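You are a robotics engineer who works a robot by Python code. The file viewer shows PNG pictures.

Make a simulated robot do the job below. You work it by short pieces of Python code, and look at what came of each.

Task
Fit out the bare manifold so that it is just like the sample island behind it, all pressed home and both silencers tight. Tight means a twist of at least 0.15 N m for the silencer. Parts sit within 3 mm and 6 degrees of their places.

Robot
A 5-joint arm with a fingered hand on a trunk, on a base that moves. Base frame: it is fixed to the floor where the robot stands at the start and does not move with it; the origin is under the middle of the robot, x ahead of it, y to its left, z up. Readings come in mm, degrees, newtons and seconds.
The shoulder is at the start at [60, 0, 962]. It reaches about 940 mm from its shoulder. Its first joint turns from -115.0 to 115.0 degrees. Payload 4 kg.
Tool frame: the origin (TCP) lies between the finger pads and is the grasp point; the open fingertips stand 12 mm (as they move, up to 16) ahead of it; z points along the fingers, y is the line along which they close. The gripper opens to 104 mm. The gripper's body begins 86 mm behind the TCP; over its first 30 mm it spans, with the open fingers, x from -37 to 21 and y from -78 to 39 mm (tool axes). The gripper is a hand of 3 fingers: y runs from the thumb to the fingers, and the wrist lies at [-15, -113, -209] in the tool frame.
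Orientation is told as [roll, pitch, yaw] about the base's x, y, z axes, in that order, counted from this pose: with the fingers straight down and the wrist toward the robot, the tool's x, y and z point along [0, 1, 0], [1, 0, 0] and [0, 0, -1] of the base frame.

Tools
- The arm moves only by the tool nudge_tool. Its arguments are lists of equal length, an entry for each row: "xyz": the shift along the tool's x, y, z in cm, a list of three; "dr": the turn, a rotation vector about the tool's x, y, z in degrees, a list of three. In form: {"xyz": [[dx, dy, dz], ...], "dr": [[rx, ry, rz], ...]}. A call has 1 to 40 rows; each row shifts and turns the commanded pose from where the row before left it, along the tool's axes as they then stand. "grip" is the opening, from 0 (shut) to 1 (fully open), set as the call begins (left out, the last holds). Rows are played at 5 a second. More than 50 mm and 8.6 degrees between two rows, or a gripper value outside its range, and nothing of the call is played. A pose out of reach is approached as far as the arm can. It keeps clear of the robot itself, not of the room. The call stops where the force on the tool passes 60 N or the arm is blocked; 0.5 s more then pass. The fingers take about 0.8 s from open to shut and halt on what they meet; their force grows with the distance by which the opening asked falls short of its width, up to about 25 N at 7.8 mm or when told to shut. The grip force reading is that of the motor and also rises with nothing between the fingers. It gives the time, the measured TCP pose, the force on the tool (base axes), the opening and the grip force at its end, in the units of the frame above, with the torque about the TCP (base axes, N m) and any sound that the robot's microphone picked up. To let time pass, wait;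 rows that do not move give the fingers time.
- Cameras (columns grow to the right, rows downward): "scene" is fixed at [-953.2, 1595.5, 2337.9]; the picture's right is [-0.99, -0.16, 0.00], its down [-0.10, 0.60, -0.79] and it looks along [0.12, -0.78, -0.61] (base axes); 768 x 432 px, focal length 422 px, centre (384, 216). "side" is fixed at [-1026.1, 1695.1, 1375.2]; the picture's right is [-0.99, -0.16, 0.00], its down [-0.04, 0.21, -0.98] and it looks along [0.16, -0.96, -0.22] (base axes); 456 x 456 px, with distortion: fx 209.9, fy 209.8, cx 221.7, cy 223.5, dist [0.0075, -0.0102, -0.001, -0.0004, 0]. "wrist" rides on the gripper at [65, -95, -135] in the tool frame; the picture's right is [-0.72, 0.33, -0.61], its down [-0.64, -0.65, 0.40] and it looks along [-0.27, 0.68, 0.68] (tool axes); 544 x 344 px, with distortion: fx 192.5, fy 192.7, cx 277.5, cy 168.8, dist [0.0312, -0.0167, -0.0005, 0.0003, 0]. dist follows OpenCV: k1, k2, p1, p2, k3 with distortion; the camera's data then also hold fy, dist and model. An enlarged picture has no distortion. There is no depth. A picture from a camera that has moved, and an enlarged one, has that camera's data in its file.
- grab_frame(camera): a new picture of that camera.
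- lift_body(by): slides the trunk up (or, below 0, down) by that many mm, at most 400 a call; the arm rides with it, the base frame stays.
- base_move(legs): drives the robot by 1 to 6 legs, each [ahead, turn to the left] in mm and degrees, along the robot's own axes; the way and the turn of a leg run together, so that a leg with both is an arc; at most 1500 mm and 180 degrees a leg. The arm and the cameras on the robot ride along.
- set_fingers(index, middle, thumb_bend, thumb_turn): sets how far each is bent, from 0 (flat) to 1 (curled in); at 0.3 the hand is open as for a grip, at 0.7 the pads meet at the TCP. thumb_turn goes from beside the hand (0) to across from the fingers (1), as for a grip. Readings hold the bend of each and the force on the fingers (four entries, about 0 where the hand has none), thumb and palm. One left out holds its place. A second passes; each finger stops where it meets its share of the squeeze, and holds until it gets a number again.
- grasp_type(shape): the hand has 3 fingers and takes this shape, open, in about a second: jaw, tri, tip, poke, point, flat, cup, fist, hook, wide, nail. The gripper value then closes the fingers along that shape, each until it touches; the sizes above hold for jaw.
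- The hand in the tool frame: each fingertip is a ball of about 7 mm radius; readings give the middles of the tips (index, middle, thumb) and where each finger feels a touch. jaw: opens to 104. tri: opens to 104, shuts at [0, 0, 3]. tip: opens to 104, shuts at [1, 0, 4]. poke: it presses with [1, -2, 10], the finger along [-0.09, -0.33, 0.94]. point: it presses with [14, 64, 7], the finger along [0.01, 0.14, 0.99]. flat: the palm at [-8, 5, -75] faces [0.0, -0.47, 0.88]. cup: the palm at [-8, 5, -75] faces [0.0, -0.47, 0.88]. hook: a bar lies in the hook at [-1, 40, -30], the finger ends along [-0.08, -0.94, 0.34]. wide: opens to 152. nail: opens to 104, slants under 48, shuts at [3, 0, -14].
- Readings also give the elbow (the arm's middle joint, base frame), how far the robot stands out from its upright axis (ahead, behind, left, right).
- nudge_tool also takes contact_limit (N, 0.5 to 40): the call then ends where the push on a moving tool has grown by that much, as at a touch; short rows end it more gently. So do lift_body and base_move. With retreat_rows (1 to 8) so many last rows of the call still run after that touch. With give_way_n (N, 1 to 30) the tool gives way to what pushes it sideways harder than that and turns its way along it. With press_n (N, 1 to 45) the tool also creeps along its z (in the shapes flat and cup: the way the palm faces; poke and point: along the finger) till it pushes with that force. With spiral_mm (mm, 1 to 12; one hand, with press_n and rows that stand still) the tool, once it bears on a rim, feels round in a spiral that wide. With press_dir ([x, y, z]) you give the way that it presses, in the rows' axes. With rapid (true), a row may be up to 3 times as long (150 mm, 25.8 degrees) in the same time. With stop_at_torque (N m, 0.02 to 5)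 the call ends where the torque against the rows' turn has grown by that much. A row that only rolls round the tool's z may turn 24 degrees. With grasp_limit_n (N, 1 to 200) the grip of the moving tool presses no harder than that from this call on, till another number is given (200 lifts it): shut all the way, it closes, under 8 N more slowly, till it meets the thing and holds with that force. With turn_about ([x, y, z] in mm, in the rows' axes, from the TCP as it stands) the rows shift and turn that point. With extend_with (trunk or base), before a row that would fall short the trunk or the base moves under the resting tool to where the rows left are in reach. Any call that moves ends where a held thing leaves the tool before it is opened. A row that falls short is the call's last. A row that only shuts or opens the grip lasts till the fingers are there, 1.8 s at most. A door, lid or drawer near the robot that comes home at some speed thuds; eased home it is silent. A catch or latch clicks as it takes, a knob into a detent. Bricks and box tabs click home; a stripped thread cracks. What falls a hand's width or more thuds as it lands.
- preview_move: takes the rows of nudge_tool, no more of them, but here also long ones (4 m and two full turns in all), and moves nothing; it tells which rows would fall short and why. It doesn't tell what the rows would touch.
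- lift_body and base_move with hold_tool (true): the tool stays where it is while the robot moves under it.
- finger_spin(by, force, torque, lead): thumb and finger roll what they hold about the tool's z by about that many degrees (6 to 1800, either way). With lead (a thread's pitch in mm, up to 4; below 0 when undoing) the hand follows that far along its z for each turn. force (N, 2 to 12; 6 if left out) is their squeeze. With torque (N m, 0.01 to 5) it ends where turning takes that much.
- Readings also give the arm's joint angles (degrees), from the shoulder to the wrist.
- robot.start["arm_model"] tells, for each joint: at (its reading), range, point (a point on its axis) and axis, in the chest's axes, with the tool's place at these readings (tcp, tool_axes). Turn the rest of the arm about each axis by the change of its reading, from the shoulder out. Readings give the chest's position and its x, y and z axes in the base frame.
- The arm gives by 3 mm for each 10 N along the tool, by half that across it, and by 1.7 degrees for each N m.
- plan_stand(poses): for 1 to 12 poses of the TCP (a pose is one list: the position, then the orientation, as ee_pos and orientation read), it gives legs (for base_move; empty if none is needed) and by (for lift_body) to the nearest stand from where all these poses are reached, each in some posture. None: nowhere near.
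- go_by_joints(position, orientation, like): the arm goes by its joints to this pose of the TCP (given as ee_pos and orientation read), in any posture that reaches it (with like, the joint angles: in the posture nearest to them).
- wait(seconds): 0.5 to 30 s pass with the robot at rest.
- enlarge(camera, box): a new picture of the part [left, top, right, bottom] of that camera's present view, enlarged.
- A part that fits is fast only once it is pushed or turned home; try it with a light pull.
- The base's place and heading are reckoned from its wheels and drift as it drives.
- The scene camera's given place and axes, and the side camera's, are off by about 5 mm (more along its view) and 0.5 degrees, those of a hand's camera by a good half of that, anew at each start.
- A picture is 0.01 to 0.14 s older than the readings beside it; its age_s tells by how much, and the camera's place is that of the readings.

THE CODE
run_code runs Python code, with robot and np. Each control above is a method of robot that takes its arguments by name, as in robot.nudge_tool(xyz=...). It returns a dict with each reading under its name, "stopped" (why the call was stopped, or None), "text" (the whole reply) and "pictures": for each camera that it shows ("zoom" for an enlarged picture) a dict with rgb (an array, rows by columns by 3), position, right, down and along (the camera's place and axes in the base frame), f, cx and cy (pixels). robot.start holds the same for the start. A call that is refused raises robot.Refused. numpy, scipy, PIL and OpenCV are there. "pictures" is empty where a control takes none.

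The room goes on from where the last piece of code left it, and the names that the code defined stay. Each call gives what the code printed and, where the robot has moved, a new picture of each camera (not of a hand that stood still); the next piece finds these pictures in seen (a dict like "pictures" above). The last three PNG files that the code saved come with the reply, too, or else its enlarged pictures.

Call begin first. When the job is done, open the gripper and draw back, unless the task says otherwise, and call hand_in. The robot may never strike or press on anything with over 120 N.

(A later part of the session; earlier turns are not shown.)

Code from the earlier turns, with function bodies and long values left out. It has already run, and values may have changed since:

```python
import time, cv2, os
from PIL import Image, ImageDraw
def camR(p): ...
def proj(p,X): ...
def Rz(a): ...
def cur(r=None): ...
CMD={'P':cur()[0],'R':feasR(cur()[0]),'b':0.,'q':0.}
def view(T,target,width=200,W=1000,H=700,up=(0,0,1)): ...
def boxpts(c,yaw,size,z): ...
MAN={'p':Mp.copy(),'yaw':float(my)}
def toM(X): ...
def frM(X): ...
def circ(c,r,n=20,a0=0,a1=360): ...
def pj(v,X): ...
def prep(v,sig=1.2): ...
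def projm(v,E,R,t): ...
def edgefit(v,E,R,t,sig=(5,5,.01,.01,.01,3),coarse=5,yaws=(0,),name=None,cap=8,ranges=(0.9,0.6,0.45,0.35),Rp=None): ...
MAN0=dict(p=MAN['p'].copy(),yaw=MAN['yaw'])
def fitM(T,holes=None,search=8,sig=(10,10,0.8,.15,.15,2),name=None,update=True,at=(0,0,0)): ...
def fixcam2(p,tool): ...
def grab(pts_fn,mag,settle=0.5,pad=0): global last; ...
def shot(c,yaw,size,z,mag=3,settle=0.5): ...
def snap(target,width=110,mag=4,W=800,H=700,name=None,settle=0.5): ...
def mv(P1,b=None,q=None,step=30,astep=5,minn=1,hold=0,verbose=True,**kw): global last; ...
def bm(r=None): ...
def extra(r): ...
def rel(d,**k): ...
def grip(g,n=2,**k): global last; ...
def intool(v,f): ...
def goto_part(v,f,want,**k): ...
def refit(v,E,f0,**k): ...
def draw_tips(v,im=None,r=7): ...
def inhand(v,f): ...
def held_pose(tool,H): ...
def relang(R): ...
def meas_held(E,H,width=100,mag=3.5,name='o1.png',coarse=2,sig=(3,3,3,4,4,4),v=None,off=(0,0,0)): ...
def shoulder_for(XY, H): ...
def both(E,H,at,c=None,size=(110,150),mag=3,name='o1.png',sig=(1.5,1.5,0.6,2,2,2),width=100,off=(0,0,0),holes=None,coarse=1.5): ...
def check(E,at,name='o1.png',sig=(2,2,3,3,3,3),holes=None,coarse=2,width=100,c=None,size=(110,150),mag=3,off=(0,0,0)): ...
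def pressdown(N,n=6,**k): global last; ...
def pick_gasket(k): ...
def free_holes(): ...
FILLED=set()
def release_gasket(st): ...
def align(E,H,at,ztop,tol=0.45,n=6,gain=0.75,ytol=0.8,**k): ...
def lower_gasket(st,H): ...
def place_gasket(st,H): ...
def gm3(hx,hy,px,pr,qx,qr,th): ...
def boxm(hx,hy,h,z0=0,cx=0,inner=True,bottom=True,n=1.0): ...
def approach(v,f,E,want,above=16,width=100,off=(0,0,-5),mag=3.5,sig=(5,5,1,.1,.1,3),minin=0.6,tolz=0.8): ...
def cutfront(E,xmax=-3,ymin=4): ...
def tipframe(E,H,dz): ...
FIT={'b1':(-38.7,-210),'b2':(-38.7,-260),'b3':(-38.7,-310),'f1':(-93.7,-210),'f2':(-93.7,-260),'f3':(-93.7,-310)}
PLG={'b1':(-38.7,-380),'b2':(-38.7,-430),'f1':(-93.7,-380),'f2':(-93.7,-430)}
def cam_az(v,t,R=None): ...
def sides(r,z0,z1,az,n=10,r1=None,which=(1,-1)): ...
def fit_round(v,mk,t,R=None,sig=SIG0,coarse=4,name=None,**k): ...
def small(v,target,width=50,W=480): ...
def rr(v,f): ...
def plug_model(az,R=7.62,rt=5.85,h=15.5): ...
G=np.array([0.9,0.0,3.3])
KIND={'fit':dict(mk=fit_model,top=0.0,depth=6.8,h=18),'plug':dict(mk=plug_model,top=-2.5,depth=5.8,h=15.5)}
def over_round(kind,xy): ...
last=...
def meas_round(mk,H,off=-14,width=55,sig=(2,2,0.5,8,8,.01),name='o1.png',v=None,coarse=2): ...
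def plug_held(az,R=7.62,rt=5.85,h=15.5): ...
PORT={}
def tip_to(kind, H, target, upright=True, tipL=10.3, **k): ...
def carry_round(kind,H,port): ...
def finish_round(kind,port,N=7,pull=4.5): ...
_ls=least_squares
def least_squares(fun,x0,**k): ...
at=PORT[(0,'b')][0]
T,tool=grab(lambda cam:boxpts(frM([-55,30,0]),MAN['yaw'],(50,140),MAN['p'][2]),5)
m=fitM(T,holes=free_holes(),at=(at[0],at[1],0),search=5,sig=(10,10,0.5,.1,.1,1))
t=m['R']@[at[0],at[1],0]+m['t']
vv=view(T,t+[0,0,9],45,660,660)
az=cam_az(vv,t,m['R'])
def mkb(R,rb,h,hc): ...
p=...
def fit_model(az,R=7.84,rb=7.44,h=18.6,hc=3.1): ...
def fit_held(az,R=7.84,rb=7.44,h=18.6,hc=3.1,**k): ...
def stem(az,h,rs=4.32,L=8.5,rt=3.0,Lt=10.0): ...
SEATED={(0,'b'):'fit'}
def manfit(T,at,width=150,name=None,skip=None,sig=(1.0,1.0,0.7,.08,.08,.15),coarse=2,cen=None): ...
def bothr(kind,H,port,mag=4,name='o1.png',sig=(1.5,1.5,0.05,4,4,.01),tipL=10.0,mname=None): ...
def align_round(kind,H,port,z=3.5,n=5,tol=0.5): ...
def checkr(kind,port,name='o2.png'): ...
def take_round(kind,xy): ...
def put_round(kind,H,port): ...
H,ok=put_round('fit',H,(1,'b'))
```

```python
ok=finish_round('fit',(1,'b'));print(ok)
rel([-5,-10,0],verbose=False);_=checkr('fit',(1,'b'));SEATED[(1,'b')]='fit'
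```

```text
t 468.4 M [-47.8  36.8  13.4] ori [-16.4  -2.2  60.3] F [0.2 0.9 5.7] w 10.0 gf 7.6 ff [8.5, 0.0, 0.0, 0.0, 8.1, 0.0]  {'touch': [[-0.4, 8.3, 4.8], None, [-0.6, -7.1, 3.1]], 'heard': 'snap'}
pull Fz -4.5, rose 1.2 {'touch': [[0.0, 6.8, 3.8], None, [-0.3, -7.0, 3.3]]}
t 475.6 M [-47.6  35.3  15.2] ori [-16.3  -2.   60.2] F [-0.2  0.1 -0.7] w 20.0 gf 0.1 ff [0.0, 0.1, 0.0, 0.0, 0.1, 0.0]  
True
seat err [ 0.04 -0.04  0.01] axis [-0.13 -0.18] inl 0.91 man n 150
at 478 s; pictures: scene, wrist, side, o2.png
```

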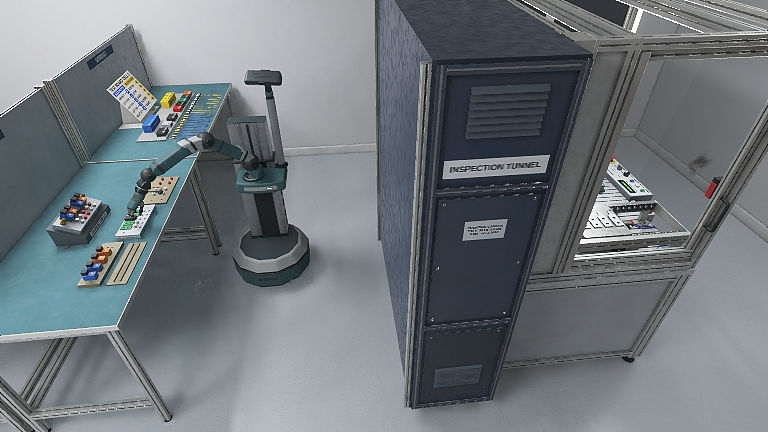

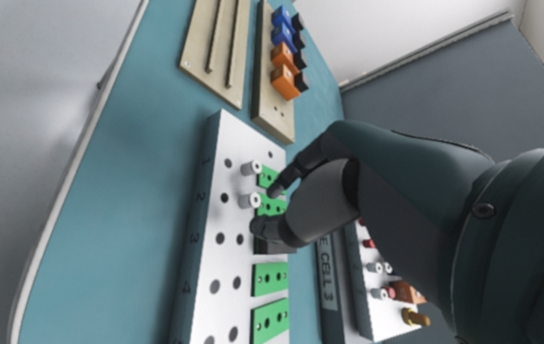

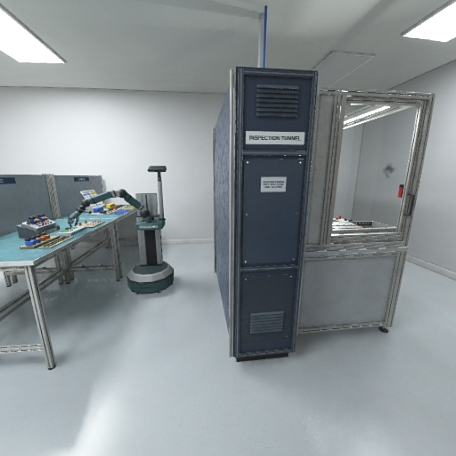

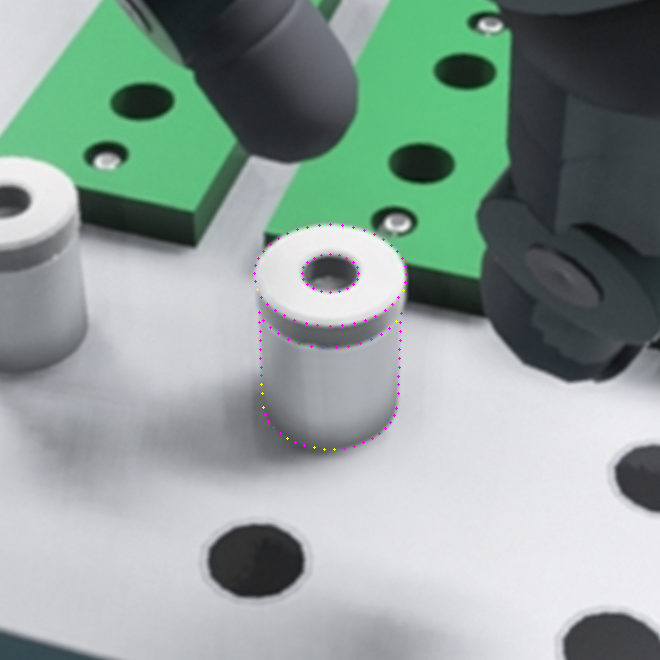

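```python
def finish_round(kind,port,N=7.5,pull=4.5,snapped=False):
    r=pressdown(N,n=6);snapped=snapped or 'snap' in str(r.get('heard'))
    if not snapped:
        r=pressdown(N+3,n=7);snapped='snap' in str(r.get('heard'))
    z0=last['ee_pos'][2]
    for i in range(8):
        r=rel([0,0,3.0 if i==0 else 1.2],step=0.6,hold=2,verbose=False);Fz=r.get('mean force',r['ft_force'])[2]
        if Fz<-pull*0.6 or r['ee_pos'][2]-z0>3.5: break
    print('snapped',snapped,'pull Fz %.1f, rose %.1f'%(Fz,r['ee_pos'][2]-z0),r.get('heard'))
    ok=Fz<-pull*0.6 and snapped
    if not ok: return False
    rel([0,0,-1.5],step=0.6,verbose=False)
    grip(0.21,n=3)
    rel([0,0,28],step=5,verbose=False)
    FILLED.add(PORT[port][1])
    return ok
def put_round(kind,H,port):
    b=carry_round(kind,H,port);H=b['H']
    assert np.hypot(*b['err'][:2])<0.9
    z0=last['ee_pos'][2];need=b['err'][2]+10
    r=rel([0,0,-need-2],step=0.7,contact_limit=4.5)
    went=z0-r['ee_pos'][2];print('went %.1f of %.1f'%(went,need),r.get('heard'));sn='snap' in str(r.get('heard'))
    if not sn and went<need-2.5:
        bothr(kind,H,port);return H,False
    ok=finish_round(kind,port,snapped=sn)
    if ok:
        rel([-5,-10,0],verbose=False);checkr(kind,port);SEATED[port]=kind;rel([0,0,15],verbose=False)
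    return H,ok
rel([0,0,15],verbose=False)
H=take_round('plug',PLG['b1'])
```

```text
1.00 [ -39.31 -379.9    -2.5 ]
0.92 [ 0.69 -0.02  0.72]
0.89 [-0.26  1.21  0.17]
0.89 [-0.4  -0.5  -0.49]
t 489.4 M [ -40.9 -378.5   -3.6] ori [-15.5   0.1  25.5] F [ 0.1 -0.1  0.4] w 16.9 gf 2.0 ff [1.2, 0.1, 0.0, 0.0, 1.2, 0.1]  {'touch': [[0.4, 7.2, 3.1], None, [-0.4, -8.0, 2.5]]}
t 491.2 M [ -40.9 -378.5   -3.8] ori [-15.5   0.2  25.5] F [-0.   0.2  0.5] w 16.3 gf 7.5 ff [5.5, 0.1, 0.0, 0.0, 5.4, 0.1]  {'touch': [[0.0, 8.2, 3.7], None, [-1.5, -7.0, 2.6]]}
Traceback (most recent call last):
  File "code64", line 31, in <module>
    H=take_round('plug',PLG['b1'])
  File "code62", line 56, in take_round
    assert 5<last['gripper_width']<14
           ^^^^^^^^^^^^^^^^^^^^^^^^^^
AssertionError
at 491 s; pictures: scene, wrist, side, o1.png
```

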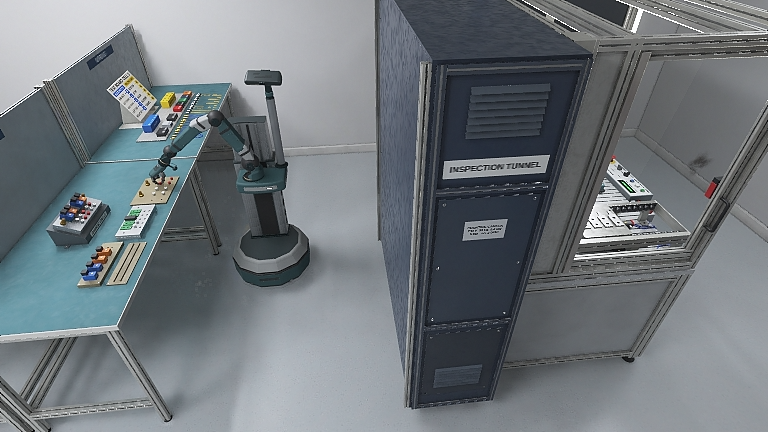

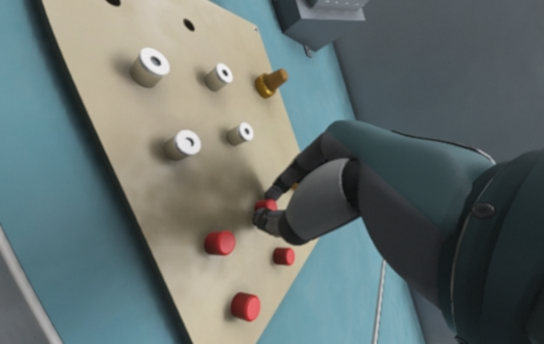

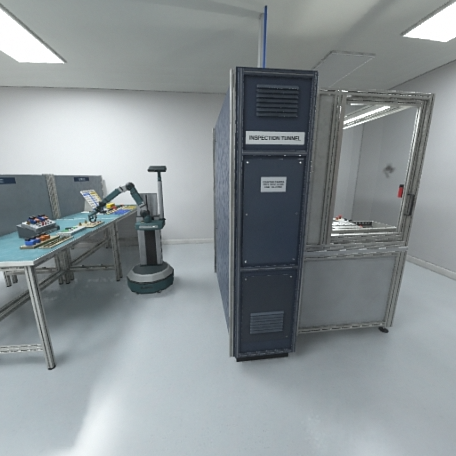

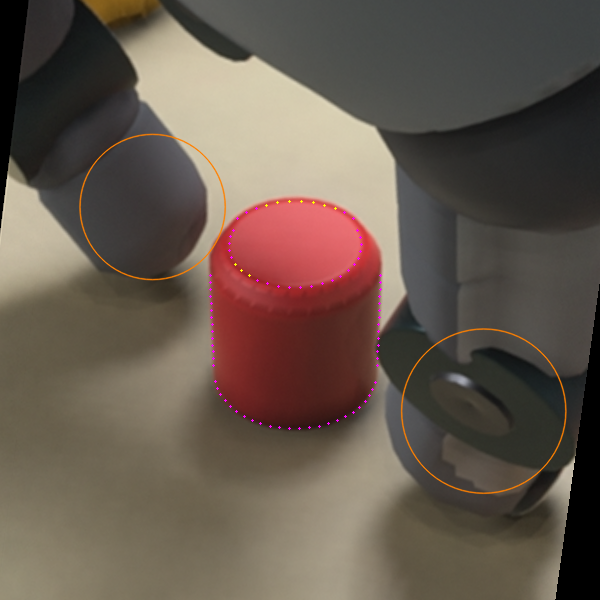

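```python
def take_round(kind,xy,here=False):
    K=KIND[kind]
    if here:
        t=frM([xy[0],xy[1],K['top']]);v=snap(t-[0,0,8],55,6,600,600);f=fit_round(v,K['mk'],t,coarse=3,name=True);print(f['inl'],intool(v,f)[0]-(G+v['tool'][1].T@np.array([0,0,K['depth']])))
    else: v,f=over_round(kind,xy)
    H=inhand(v,f)
    grip(0.0,n=10,grasp_limit_n=8)
    ff=last['finger forces'];assert ff[0]>4 and ff[4]>4 and last['gripper_width']>4
    r=rel([0,0,8],step=1,contact_limit=6,verbose=False);assert not r['stopped']
    r=rel([0,0,22],step=4);assert last['gripper_width']>4 and last['finger forces'][0]>4
    v,f,H=meas_round(K['held'],H,sig=(2,2,0.05,6,6,.01))
    assert f['inl']>0.5
    return H
grip(0.27,n=3)
H=take_round('plug',PLG['b1'],here=True)
```

```text
t 492.9 M [ -40.8 -378.6   -4. ] ori [-15.5   0.2  25.5] F [0.2 0.  0.4] w 29.0 gf 0.1 ff [0.0, 0.1, 0.0, 0.1, 0.1, 0.0]  
0.8522727272727273 [-1.06 -0.52 -0.14]
t 496.4 M [ -40.8 -378.5   -4. ] ori [-15.5   0.2  25.5] F [ 0.  -0.1  0.1] w 9.7 gf 8.1 ff [7.9, 0.0, 0.0, 0.1, 7.8, 0.0]  {'touch': [[0.7, 8.6, 3.7], None, [-1.1, -7.2, 3.3]]}
t 500.0 M [ -38.8 -378.4   24.9] ori [-15.5   0.2  25.5] F [ 0.2 -0.2 -0.9] w 9.3 gf 8.1 ff [7.8, 0.1, 0.1, 0.1, 7.7, 0.0]  {'touch': [[0.2, 8.5, 3.8], None, [-0.7, -6.7, 3.0]]}
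held t [-2.25 -0.12 -2.29] axis [ 2.87 -1.81] inl 0.81 rms 0.07 sd [0.14 0.07 0.05 0.28 0.47 0.01]
at 500 s; pictures: scene, wrist, side, o1.png
```

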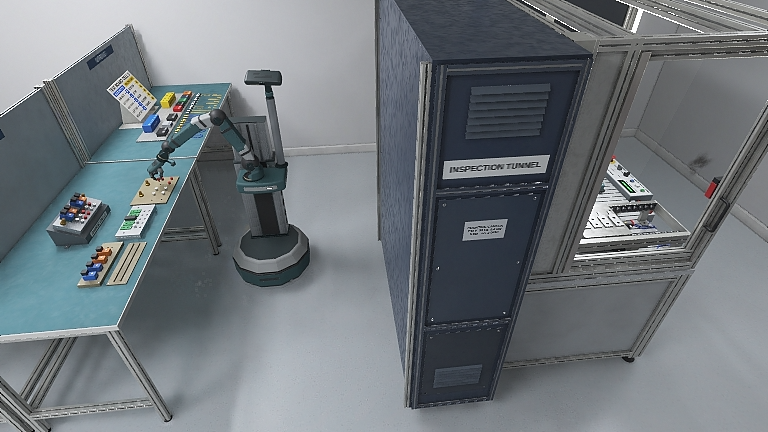

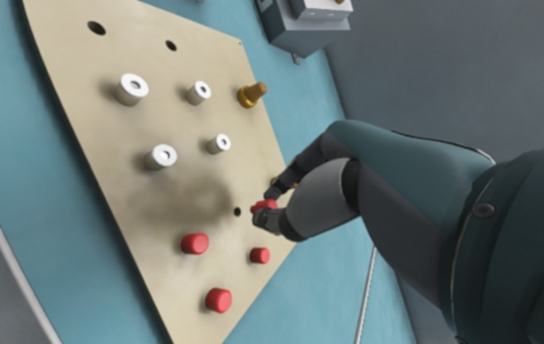

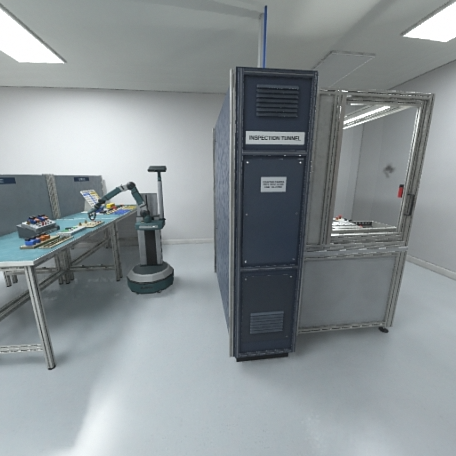

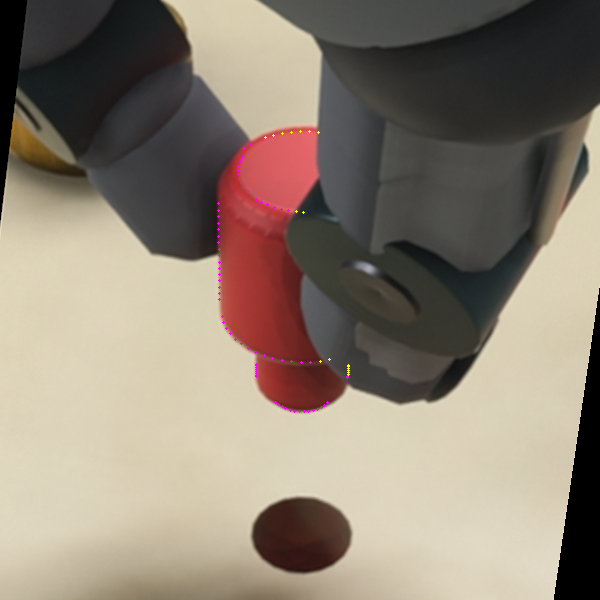

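```python
H,ok=put_round('plug',H,(2,'b'));print(ok)
```

```text
tip err [ 0.2  -0.13  8.13] axis [1.52 0.82] | inl 0.68 H [-2.28  0.7  -2.26] | man n 188 x [ 0.17 -1.11 -1.1 ]
tip err [ 0.62 -0.42  4.11] axis [1.14 0.86] | inl 0.71 H [-2.62  0.64 -2.16] | man n 182 x [-0.85 -0.97 -0.15]
tip err [ 0.62 -0.41  4.11] axis [1.2 0.9] | inl 0.68 H [-2.61  0.65 -2.16] | man n 183 x [-0.83 -1.   -0.15]
tip err [-0.94 -0.39  2.92] axis [2.15 0.57] | inl 0.64 H [-2.54  0.27 -2.19] | man n 186 x [-0.21 -0.1  -0.48]
tip err [-0.59  0.09  3.5 ] axis [2.12 0.75] | inl 0.68 H [-2.56  0.33 -2.19] | man n 185 x [-0.84 -0.67 -0.79]
t 514.8 M [-47.4   1.8  17.1] ori [-16.3  -1.6  58.2] F [0.3 0.3 1.4] w 9.3 gf 7.5 ff [7.9, 0.0, 0.0, 0.0, 7.8, 0.0] STOP stopped in row 20: the force on the tool changed by as much as was asked; the commanded pose now lies on the row's line, as far al {'touch': [[0.0, 6.2, 4.2], None, [-1.8, -6.7, 3.1]], 'stopped in row 20': "the force on the tool changed by as much as was asked; the commanded pose now lies on the row's line, as far along as the tool got"}
went 8.2 of 13.5 None
tip err [ 0.34  0.01 -4.38] axis [0.68 2.45] | inl 0.56 H [-3.34  0.62 -1.95] | man n 187 x [ 0.64 -0.35 -0.82]
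False
at 515 s; pictures: scene, wrist, side, o1.png
```

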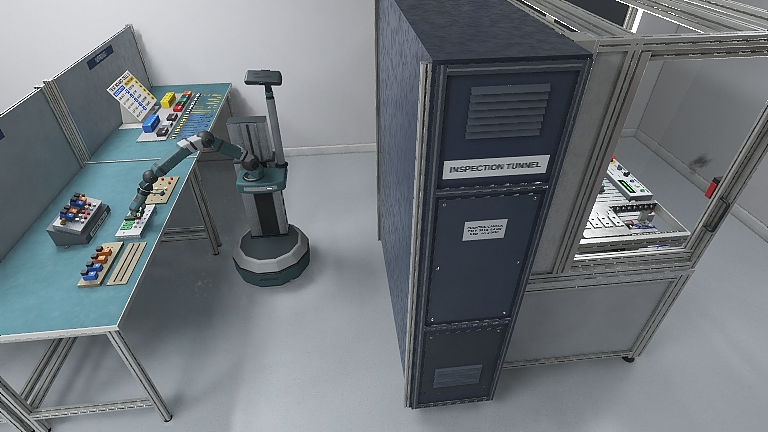

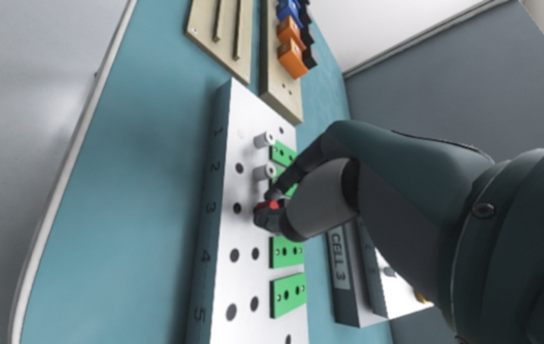

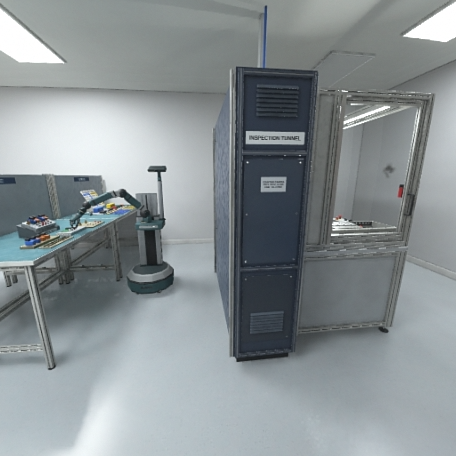

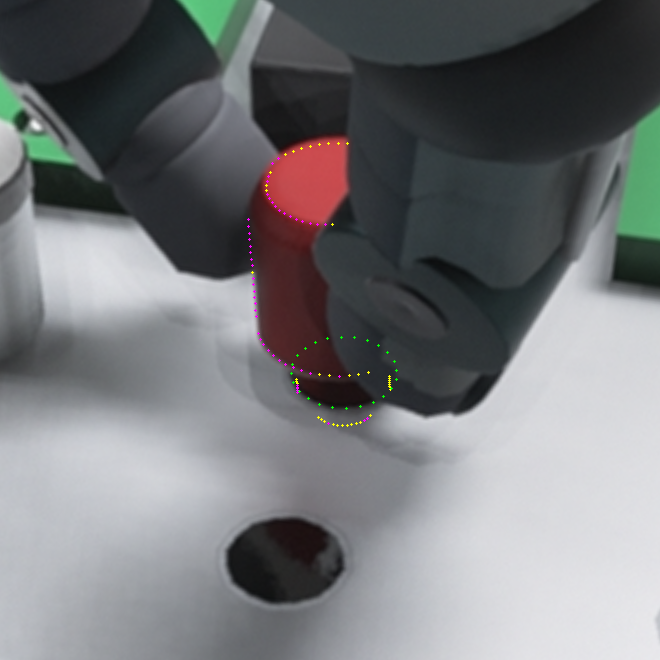

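```python
rel([-0.3,-0.9,0.5],hold=2)
z0=last['ee_pos'][2]
r=rel([0,0,-8],step=0.7,contact_limit=5.5);print(z0-r['ee_pos'][2])
b=bothr('plug',H,(2,'b'))
```

```text
t 516.3 M [-49.6   1.7  17.8] ori [-16.3  -1.7  58.2] F [ 0.3 -0.2 -0. ] w 9.2 gf 8.1 ff [7.4, 0.0, 0.0, 0.0, 7.4, 0.0]  {'touch': [[-0.1, 6.7, 4.2], None, [-0.8, -7.2, 3.1]]}
t 518.3 M [-49.2   1.7  17.3] ori [-16.3  -1.7  58.2] F [0.2 1.7 0.8] w 9.2 gf 8.1 ff [8.3, 0.1, 0.0, 0.0, 7.4, 0.0] STOP stopped in row 8: the force on the tool changed by as much as was asked; the commanded pose now lies on the row's line, as far alo {'touch': [[-0.5, 7.3, 4.1], None, [0.0, -6.9, 2.6]], 'stopped in row 8': "the force on the tool changed by as much as was asked; the commanded pose now lies on the row's line, as far along as the tool got"}
0.5
tip err [-1.41 -0.84 -4.89] axis [1.93 2.26] | inl 0.50 H [-2.53  0.12 -2.2 ] | man n 181 x [-0.03  0.31 -0.51]
at 519 s; pictures: scene, wrist, side, o1.png
```

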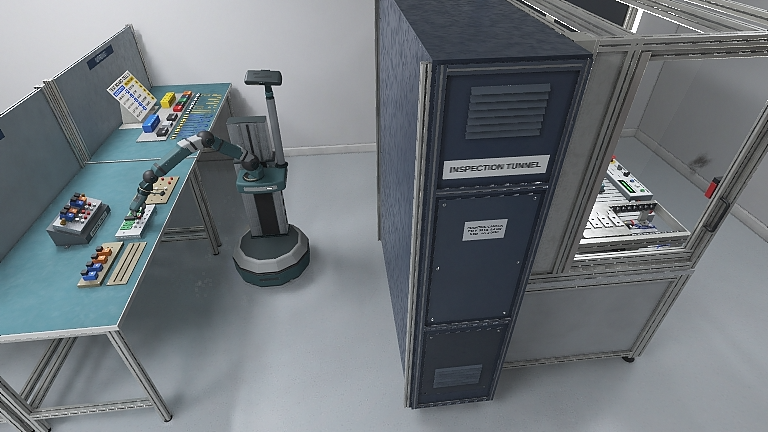

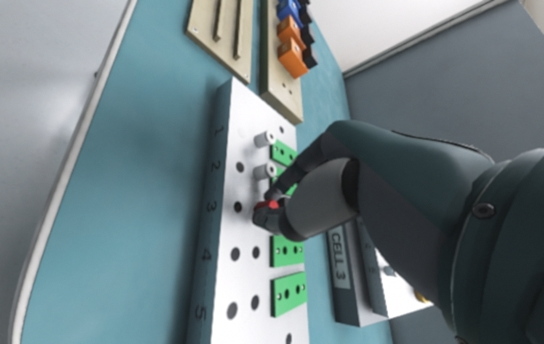

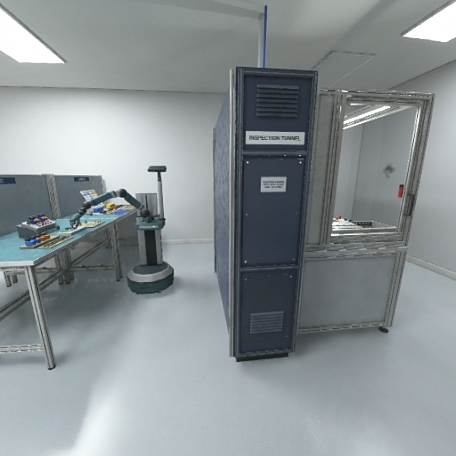

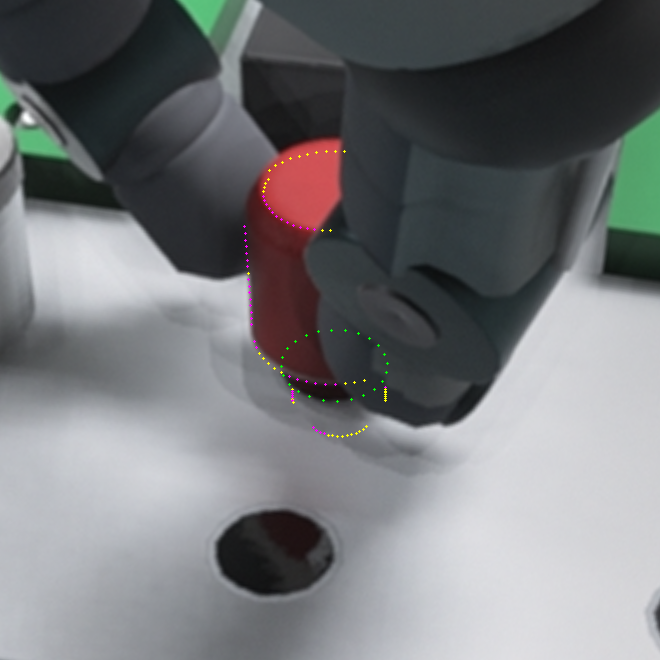

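```python
def avg(n=4):
    global last
    Ms=[];Fs=[];ffs=[];ts=[]
    for i in range(n):
        last=robot.wait(seconds=0.5);Ms.append(last['moment']);Fs.append(last['mean force']);ffs.append(last['finger forces']);ts.append([x if x is not None else [np.nan]*3 for x in last.get('touch',[None]*3)])
    Rm=Rz(MAN['yaw']);print('F',np.mean(Fs,0)@Rm,'M',(np.mean(Ms,0)@Rm).round(3).tolist(),'ff',np.mean(ffs,0),'touch',np.mean(ts,0).round(1).tolist(),'pos',toM(last['ee_pos']))
rel([0.8,0.4,1],hold=1);avg(6)
pressdown(4.5,n=7);avg(6)
def ext(cam,X,w=14,name=None,up=2):
    p=robot.start['pictures'][cam];u=proj(p,X)[0];asp=p['rgb'].shape[0]/p['rgb'].shape[1]
    z=robot.enlarge(camera=cam,box=[int(u[0]-w),int(u[1]-w*asp),int(u[0]+w),int(u[1]+w*asp)])['pictures']['zoom']
    im=Image.fromarray(z['rgb'])
    if name: im.resize((im.width*up//1,im.height*up//1),Image.LANCZOS).save(name)
    return z
def trueW(pM): return Rz(MAN0['yaw'])@np.array(pM,float)+MAN0['p']
_=ext('side',trueW([-40,0,20]),14,'o1.png',2);_=ext('scene',trueW([-40,0,20]),26,'o2.png',1)
v=snap(frM([-40,10,18]),90,4,900,800,name='o3.png')
```

```text
t 519.3 M [-47.7   2.1  17.7] ori [-16.3  -1.6  58.1] F [-1.4 -1.8  0.7] w 9.2 gf 8.2 ff [7.1, 0.1, 0.0, 0.0, 8.5, 0.0]  {'touch': [[-0.5, 6.8, 4.5], None, [0.0, -8.1, 3.3]]}
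F [-1.07 -0.39  0.41] M [-0.02, 0.028, -0.012] ff [7.2  0.08 0.07 0.02 8.13 0.05] touch [[0.0, 7.1, 4.3], [nan, nan, nan], [-0.8, -7.8, 4.0]] pos [-47.89   1.96  17.94]
t 523.9 M [-48.    1.8  17.2] ori [-16.3  -1.9  58.1] F [-0.8  0.1  3.4] w 8.6 gf 8.1 ff [7.7, 0.0, 0.0, 0.1, 8.6, 0.0]  {'touch': [[-0.6, 7.0, 3.7], None, [-0.5, -7.9, 3.9]]}
F [-0.84 -0.04  4.15] M [-0.018, -0.002, -0.017] ff [7.8  0.02 0.05 0.07 8.57 0.05] touch [[0.1, 7.3, 3.8], [nan, nan, nan], [-1.0, -7.6, 2.9]] pos [-48.35   0.64  17.74]
at 527 s; pictures: scene, wrist, side, o1.png, o2.png, o3.png
```

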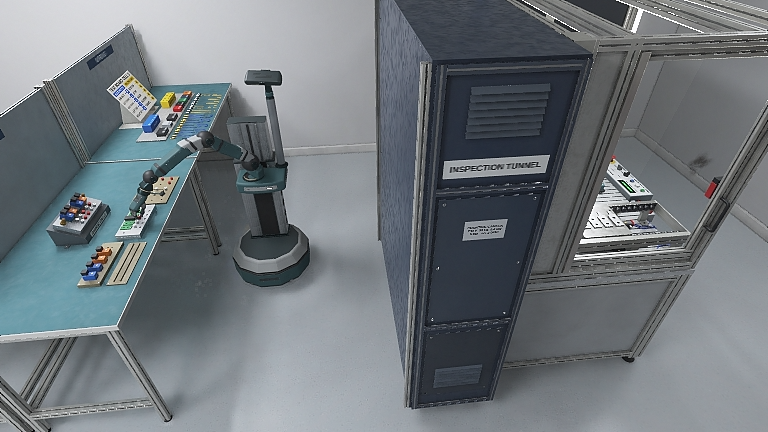

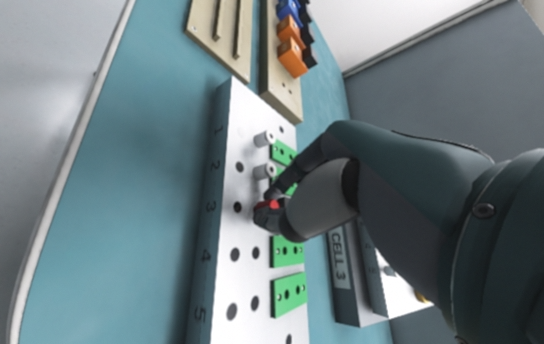

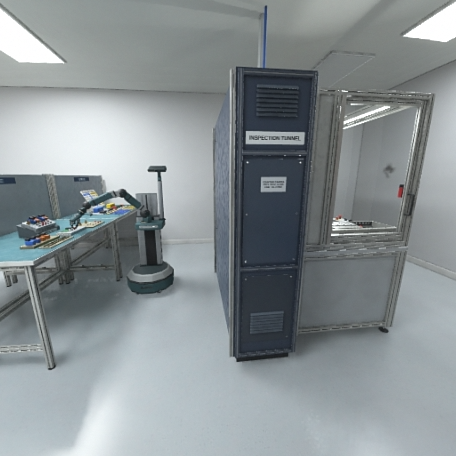

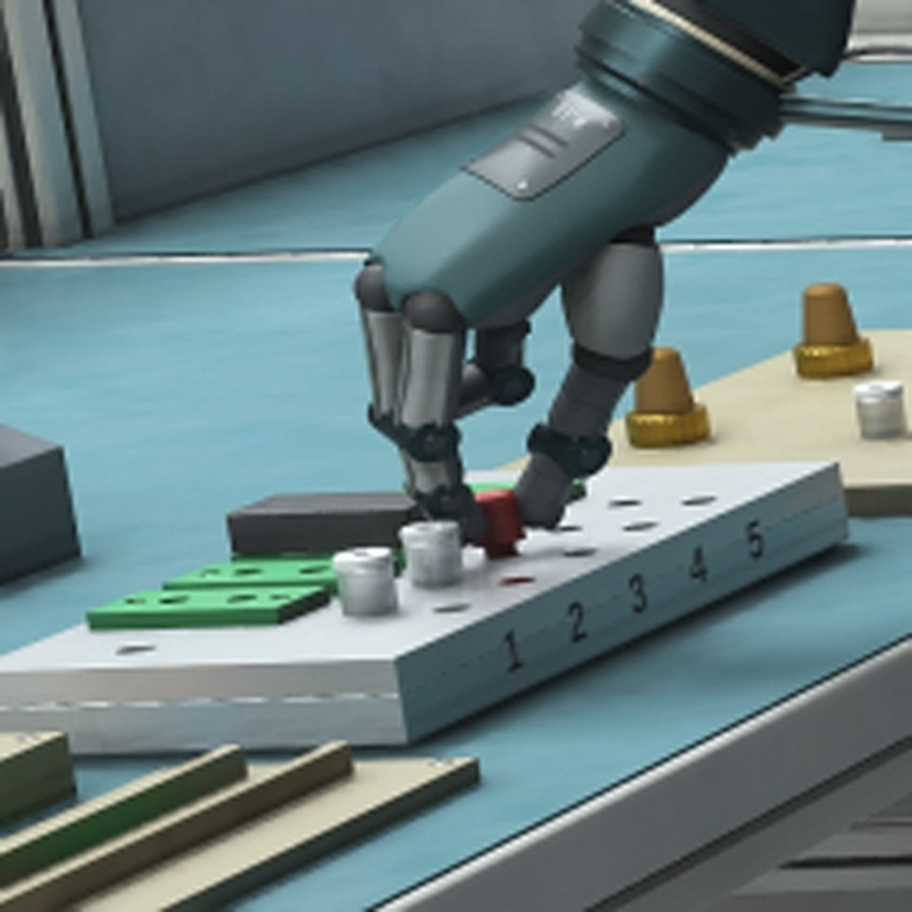

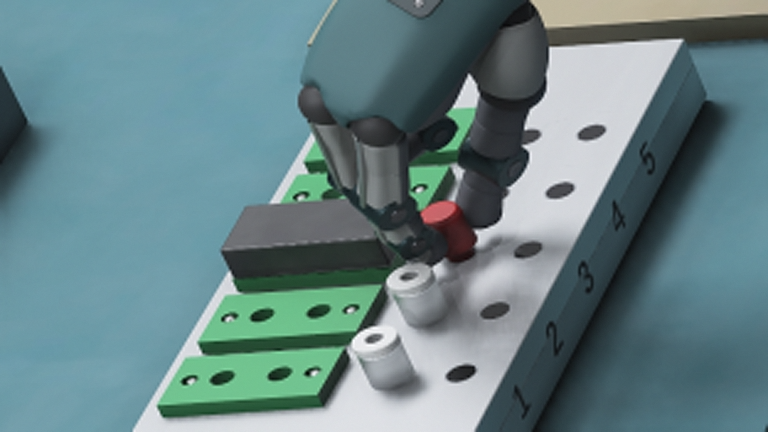

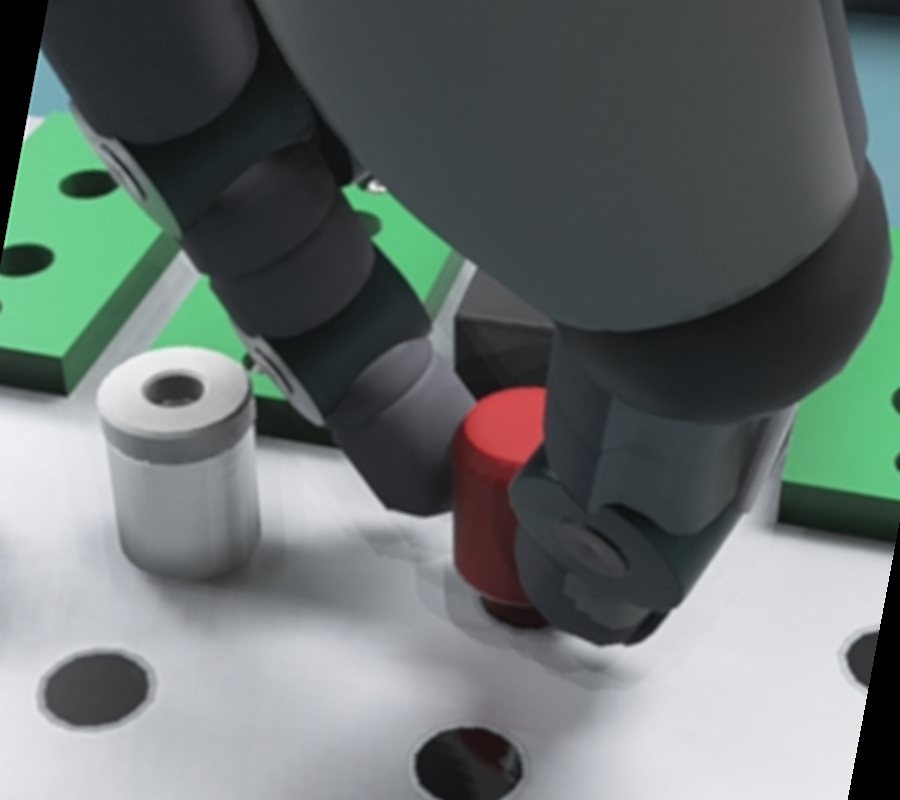

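```python
pressdown(7.5,n=7)
if last['ee_pos'][2]-MAN['p'][2]>14.5:
    grip(0.0,n=4,grasp_limit_n=13)
    pressdown(11,n=8)
b=bothr('plug',H,(2,'b'))
```

```text
t 529.1 M [-47.9   1.2  17. ] ori [-16.3  -1.8  58.1] F [-0.5  0.1  6.3] w 10.2 gf 8.3 ff [8.4, 0.0, 0.0, 0.1, 8.9, 0.1]  {'touch': [[0.6, 8.3, 4.3], None, [0.3, -6.6, 3.3]]}
t 530.0 M [-48.2   1.3  16.9] ori [-16.3  -1.8  58.2] F [-0.7  0.2  6.8] w 8.4 gf 12.9 ff [12.3, 0.1, 0.0, 0.0, 12.6, 0.1]  {'touch': [[0.2, 7.1, 4.0], None, [-0.3, -7.0, 3.0]]}
t 531.9 M [-47.4   1.8  12.9] ori [-16.3  -1.9  58.2] F [-1.9  0.2  9.3] w 8.3 gf 12.7 ff [12.1, 0.0, 0.0, 0.0, 13.6, 0.0]  {'touch': [[-0.5, 7.0, 4.1], None, [0.3, -7.1, 2.5]]}
tip err [ 3.05  0.26 -9.56] axis [-1.25  2.65] | inl 0.54 H [-4.06  2.01 -1.69] | man n 162 x [-0.04 -0.15 -0.29]
at 532 s; pictures: scene, wrist, side, o1.png
```

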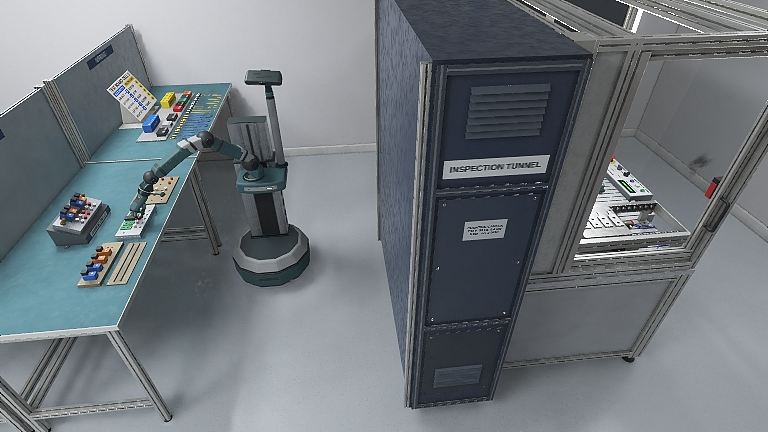

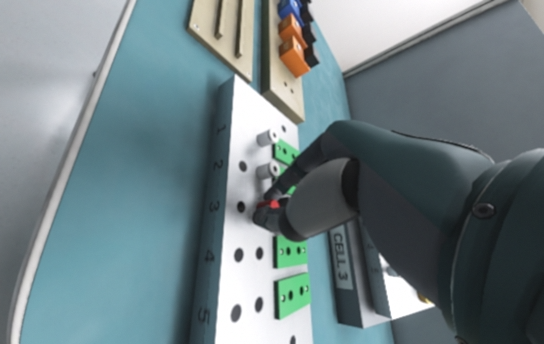

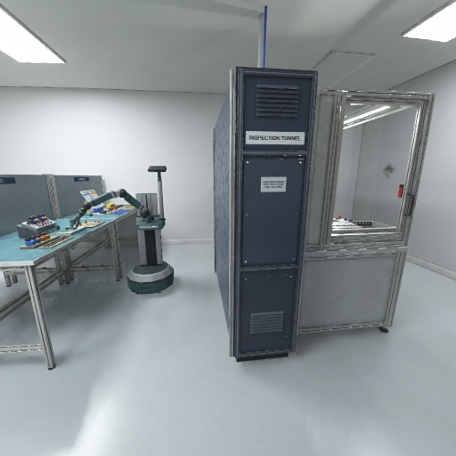

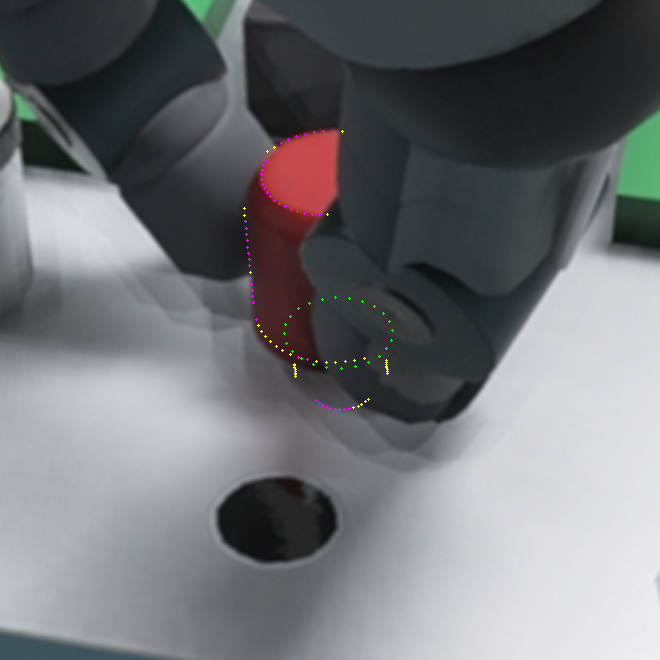

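```python
r=pressdown(13,n=10)
avg(3)
v=snap(frM([-47,0,8]),60,6,700,700,name='o1.png')
```

```text
t 534.6 M [-47.7   1.6  12. ] ori [-16.3  -1.9  58.1] F [-3.4  0.3 11.9] w 10.2 gf 12.9 ff [13.7, 0.0, 0.0, 0.1, 21.1, 0.0]  {'touch': [[-0.1, 6.9, 3.9], None, [0.9, -10.3, 5.9]], 'heard': 'snap'}
F [-3.94  0.52 12.62] M [-0.079, 0.077, -0.023] ff [13.5   0.07  0.03  0.   21.67  0.03] touch [[-0.1, 7.0, 4.1], [nan, nan, nan], [1.2, -10.2, 6.0]] pos [-47.89   1.64  12.14]
at 537 s; pictures: scene, wrist, side, o1.png
```

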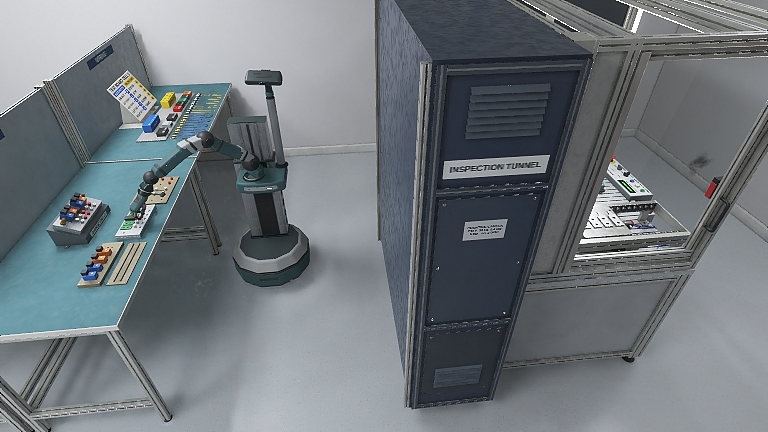

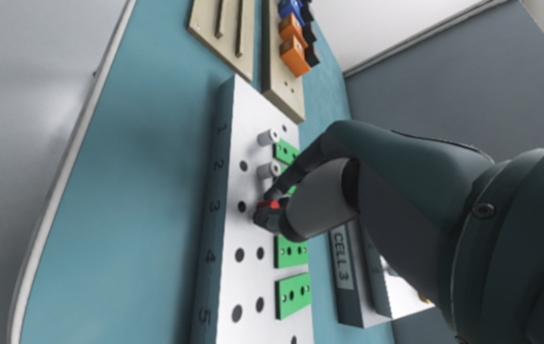

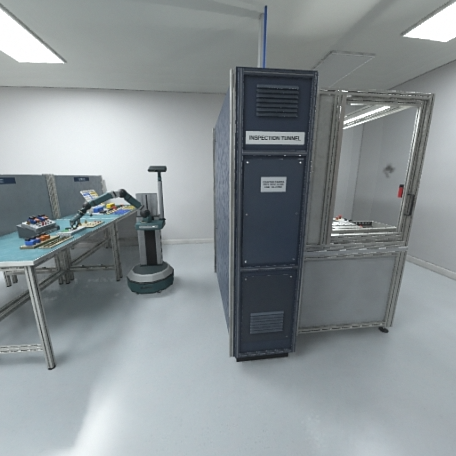

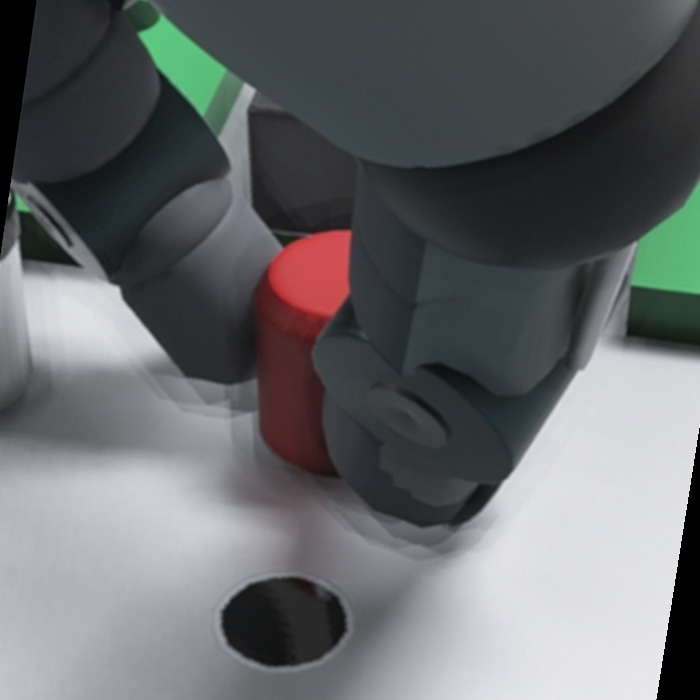

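```python
def pull_release(kind,port,first=3.0,pull=4.5):
    z0=last['ee_pos'][2]
    for i in range(10):
        r=rel([0,0,first if i==0 else 1.2],step=0.6,hold=2,verbose=False);Fz=r.get('mean force',r['ft_force'])[2]
        if Fz<-pull*0.6 or r['ee_pos'][2]-z0>4: break
    print('pull Fz %.1f, rose %.1f'%(Fz,r['ee_pos'][2]-z0),r.get('heard'))
    if Fz>=-pull*0.6: return False
    rel([0,0,-1.0],step=0.6,verbose=False)
    grip(0.21,n=3)
    rel([0,0,28],step=5,verbose=False)
    FILLED.add(PORT[port][1]);return True
ok=pull_release('plug',(2,'b'),first=6);print(ok)
rel([-5,-10,0],verbose=False);vv,m,f=checkr('plug',(2,'b'))
```

```text
pull Fz -4.7, rose 0.6 None
t 546.4 M [-46.6   1.   12.6] ori [-16.3  -1.6  58.1] F [-0.3 -0.1 -0.2] w 22.3 gf 0.0 ff [0.0, 0.0, 0.1, 0.1, 0.0, 0.0]  
True
seat err [ 0.04 -0.13  0.96] axis [0.49 0.34] inl 0.68 man n 176
at 549 s; pictures: scene, wrist, side, o2.png
```

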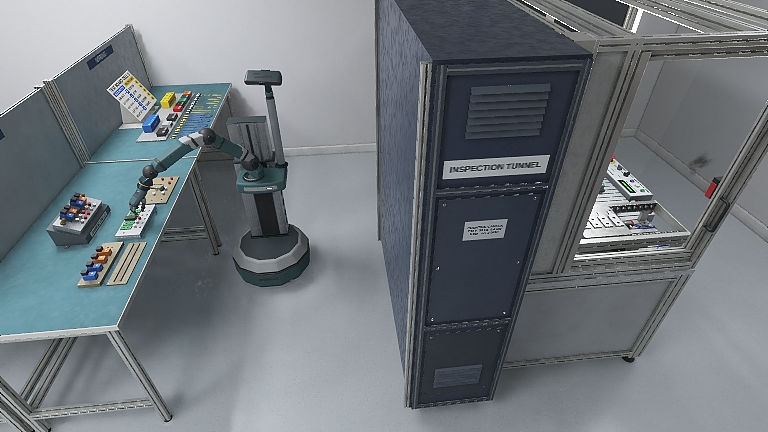

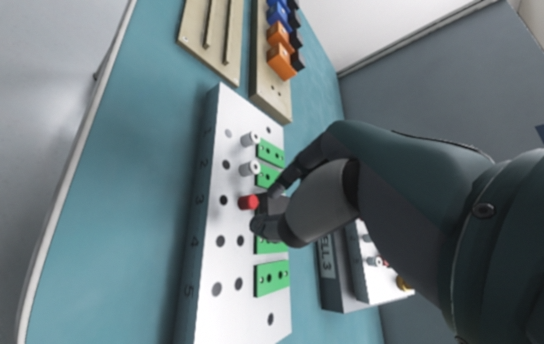

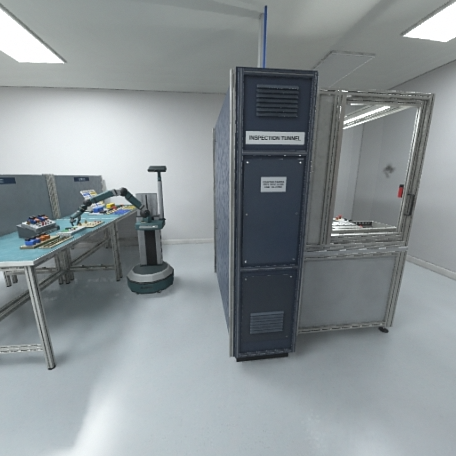

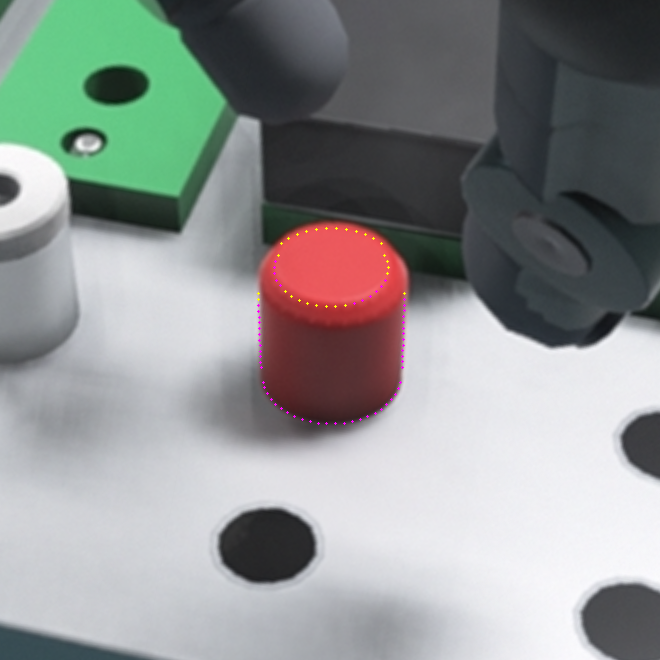

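```python
SEATED[(2,'b')]='plug'
def plug_model(az,R=7.65,rt=5.85,h=15.9):
    return np.vstack([circ((0,0,0),rt,24,az-110,az+119),circ((0,0,-0.4),rt+.95,12,az+130,az+239),sides(R,-3,-h+1,az,n=14),circ((0,0,-h+.1),R-.1,24,az-80,az+86)])
def plug_held(az,R=7.65,rt=5.85,h=15.9):
    return np.vstack([circ((0,0,0),rt,18,az-110,az+5),circ((0,0,-0.4),rt+.95,10,az-190,az-120),sides(R,-3,-h+1,az,n=16,which=(-1,)),circ((0,0,-h+.1),R-.1,16,az-80,az+25),stem(az,h)])
KIND['plug'].update(mk=plug_model,held=plug_held,h=15.9,top=-2.3,depth=5.2)
def put_round(kind,H,port):
    b=carry_round(kind,H,port);H=b['H']
    assert np.hypot(*b['err'][:2])<0.9
    z0=last['ee_pos'][2];need=b['err'][2]+10
    r=rel([0,0,-need-2],step=0.7,contact_limit=4.5)
    went=z0-r['ee_pos'][2];print('went %.1f of %.1f'%(went,need),r.get('heard'));sn='snap' in str(r.get('heard'))
    if not sn and went<need-7:
        bothr(kind,H,port);return H,False
    r=pressdown(7.5,n=6);sn=sn or 'snap' in str(r.get('heard'));first=3
    if not sn:
        grip(0.0,n=4,grasp_limit_n=13);first=5
        for N in (11,13):
            r=pressdown(N,n=9);sn='snap' in str(r.get('heard'))
            if sn: break
    if not sn:
        bothr(kind,H,port);return H,False
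    ok=pull_release(kind,port,first)
    if ok:
        rel([-5,-10,0],verbose=False);checkr(kind,port);SEATED[port]=kind;rel([0,0,15],verbose=False)
    return H,ok
rel([0,0,15],verbose=False)
H=take_round('fit',FIT['b2'])
H,ok=put_round('fit',H,(3,'b'));print(ok)
```

```text
0.90 [ -39.83 -260.32    0.3 ]
0.90 [ 1.13  0.18 -1.66]
0.88 [-0.32  0.05  1.63]
0.94 [ 0.28  0.41 -0.07]
t 560.6 M [ -40.1 -260.2   -3.3] ori [-15.9  -0.1  37.5] F [0.6 0.3 0.1] w 11.2 gf 8.2 ff [7.3, 0.1, 0.0, 0.1, 6.3, 0.0]  {'touch': [[1.3, 8.0, 4.0], None, [-0.7, -6.8, 2.1]]}
t 564.0 M [ -40.8 -260.6   27.2] ori [-15.9   0.   37.5] F [0.6 0.3 0.5] w 11.1 gf 7.5 ff [7.0, 0.0, 0.1, 0.1, 6.9, 0.0]  {'touch': [[0.9, 8.2, 3.7], None, [0.6, -6.9, 2.4]]}
held t [ 0.25  0.63 -3.79] axis [2.78 3.11] inl 0.95 rms 0.10 sd [0.1  0.06 0.05 0.23 0.31 0.01]
tip err [ 1.29 -0.72  8.42] axis [-3.49 -0.56] | inl 0.90 H [-0.43 -0.43 -3.66] | man n 156 x [-0.64 -0.98 -0.02]
tip err [ 0.18 -0.13  3.73] axis [-2.98 -0.5 ] | inl 0.81 H [-0.38 -0.41 -3.67] | man n 165 x [ 0.01 -0.5  -1.09]
t 575.0 M [-46.7 -37.3  13.6] ori [-17.2  -4.   55.8] F [-1.  -0.1  4.1] w 11.1 gf 7.8 ff [8.0, 0.0, 0.0, 0.0, 8.0, 0.1]  {'touch': [[0.1, 8.3, 2.5], None, [0.0, -6.6, 2.6]], 'heard': 'snap'}
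went 13.6 of 13.7 snap
t 576.4 M [-46.9 -37.3  13.1] ori [-17.4  -4.2  55.8] F [-0.  -0.   6.3] w 11.3 gf 8.4 ff [8.3, 0.1, 0.1, 0.0, 8.3, 0.0]  {'touch': [[-0.2, 8.0, 3.4], None, [-0.3, -6.0, 3.8]]}
pull Fz -3.7, rose 1.4 None
t 583.8 M [-46.  -36.8  14.8] ori [-17.1  -4.   55.9] F [ 0.1 -0.3 -0.7] w 21.6 gf 0.2 ff [0.1, 0.0, 0.0, 0.0, 0.0, 0.0]  
seat err [ 0.02 -0.03  0.  ] axis [-0.18 -0.15] inl 0.91 man n 141
True
at 587 s; pictures: scene, wrist, side, o1.png, o2.png
```

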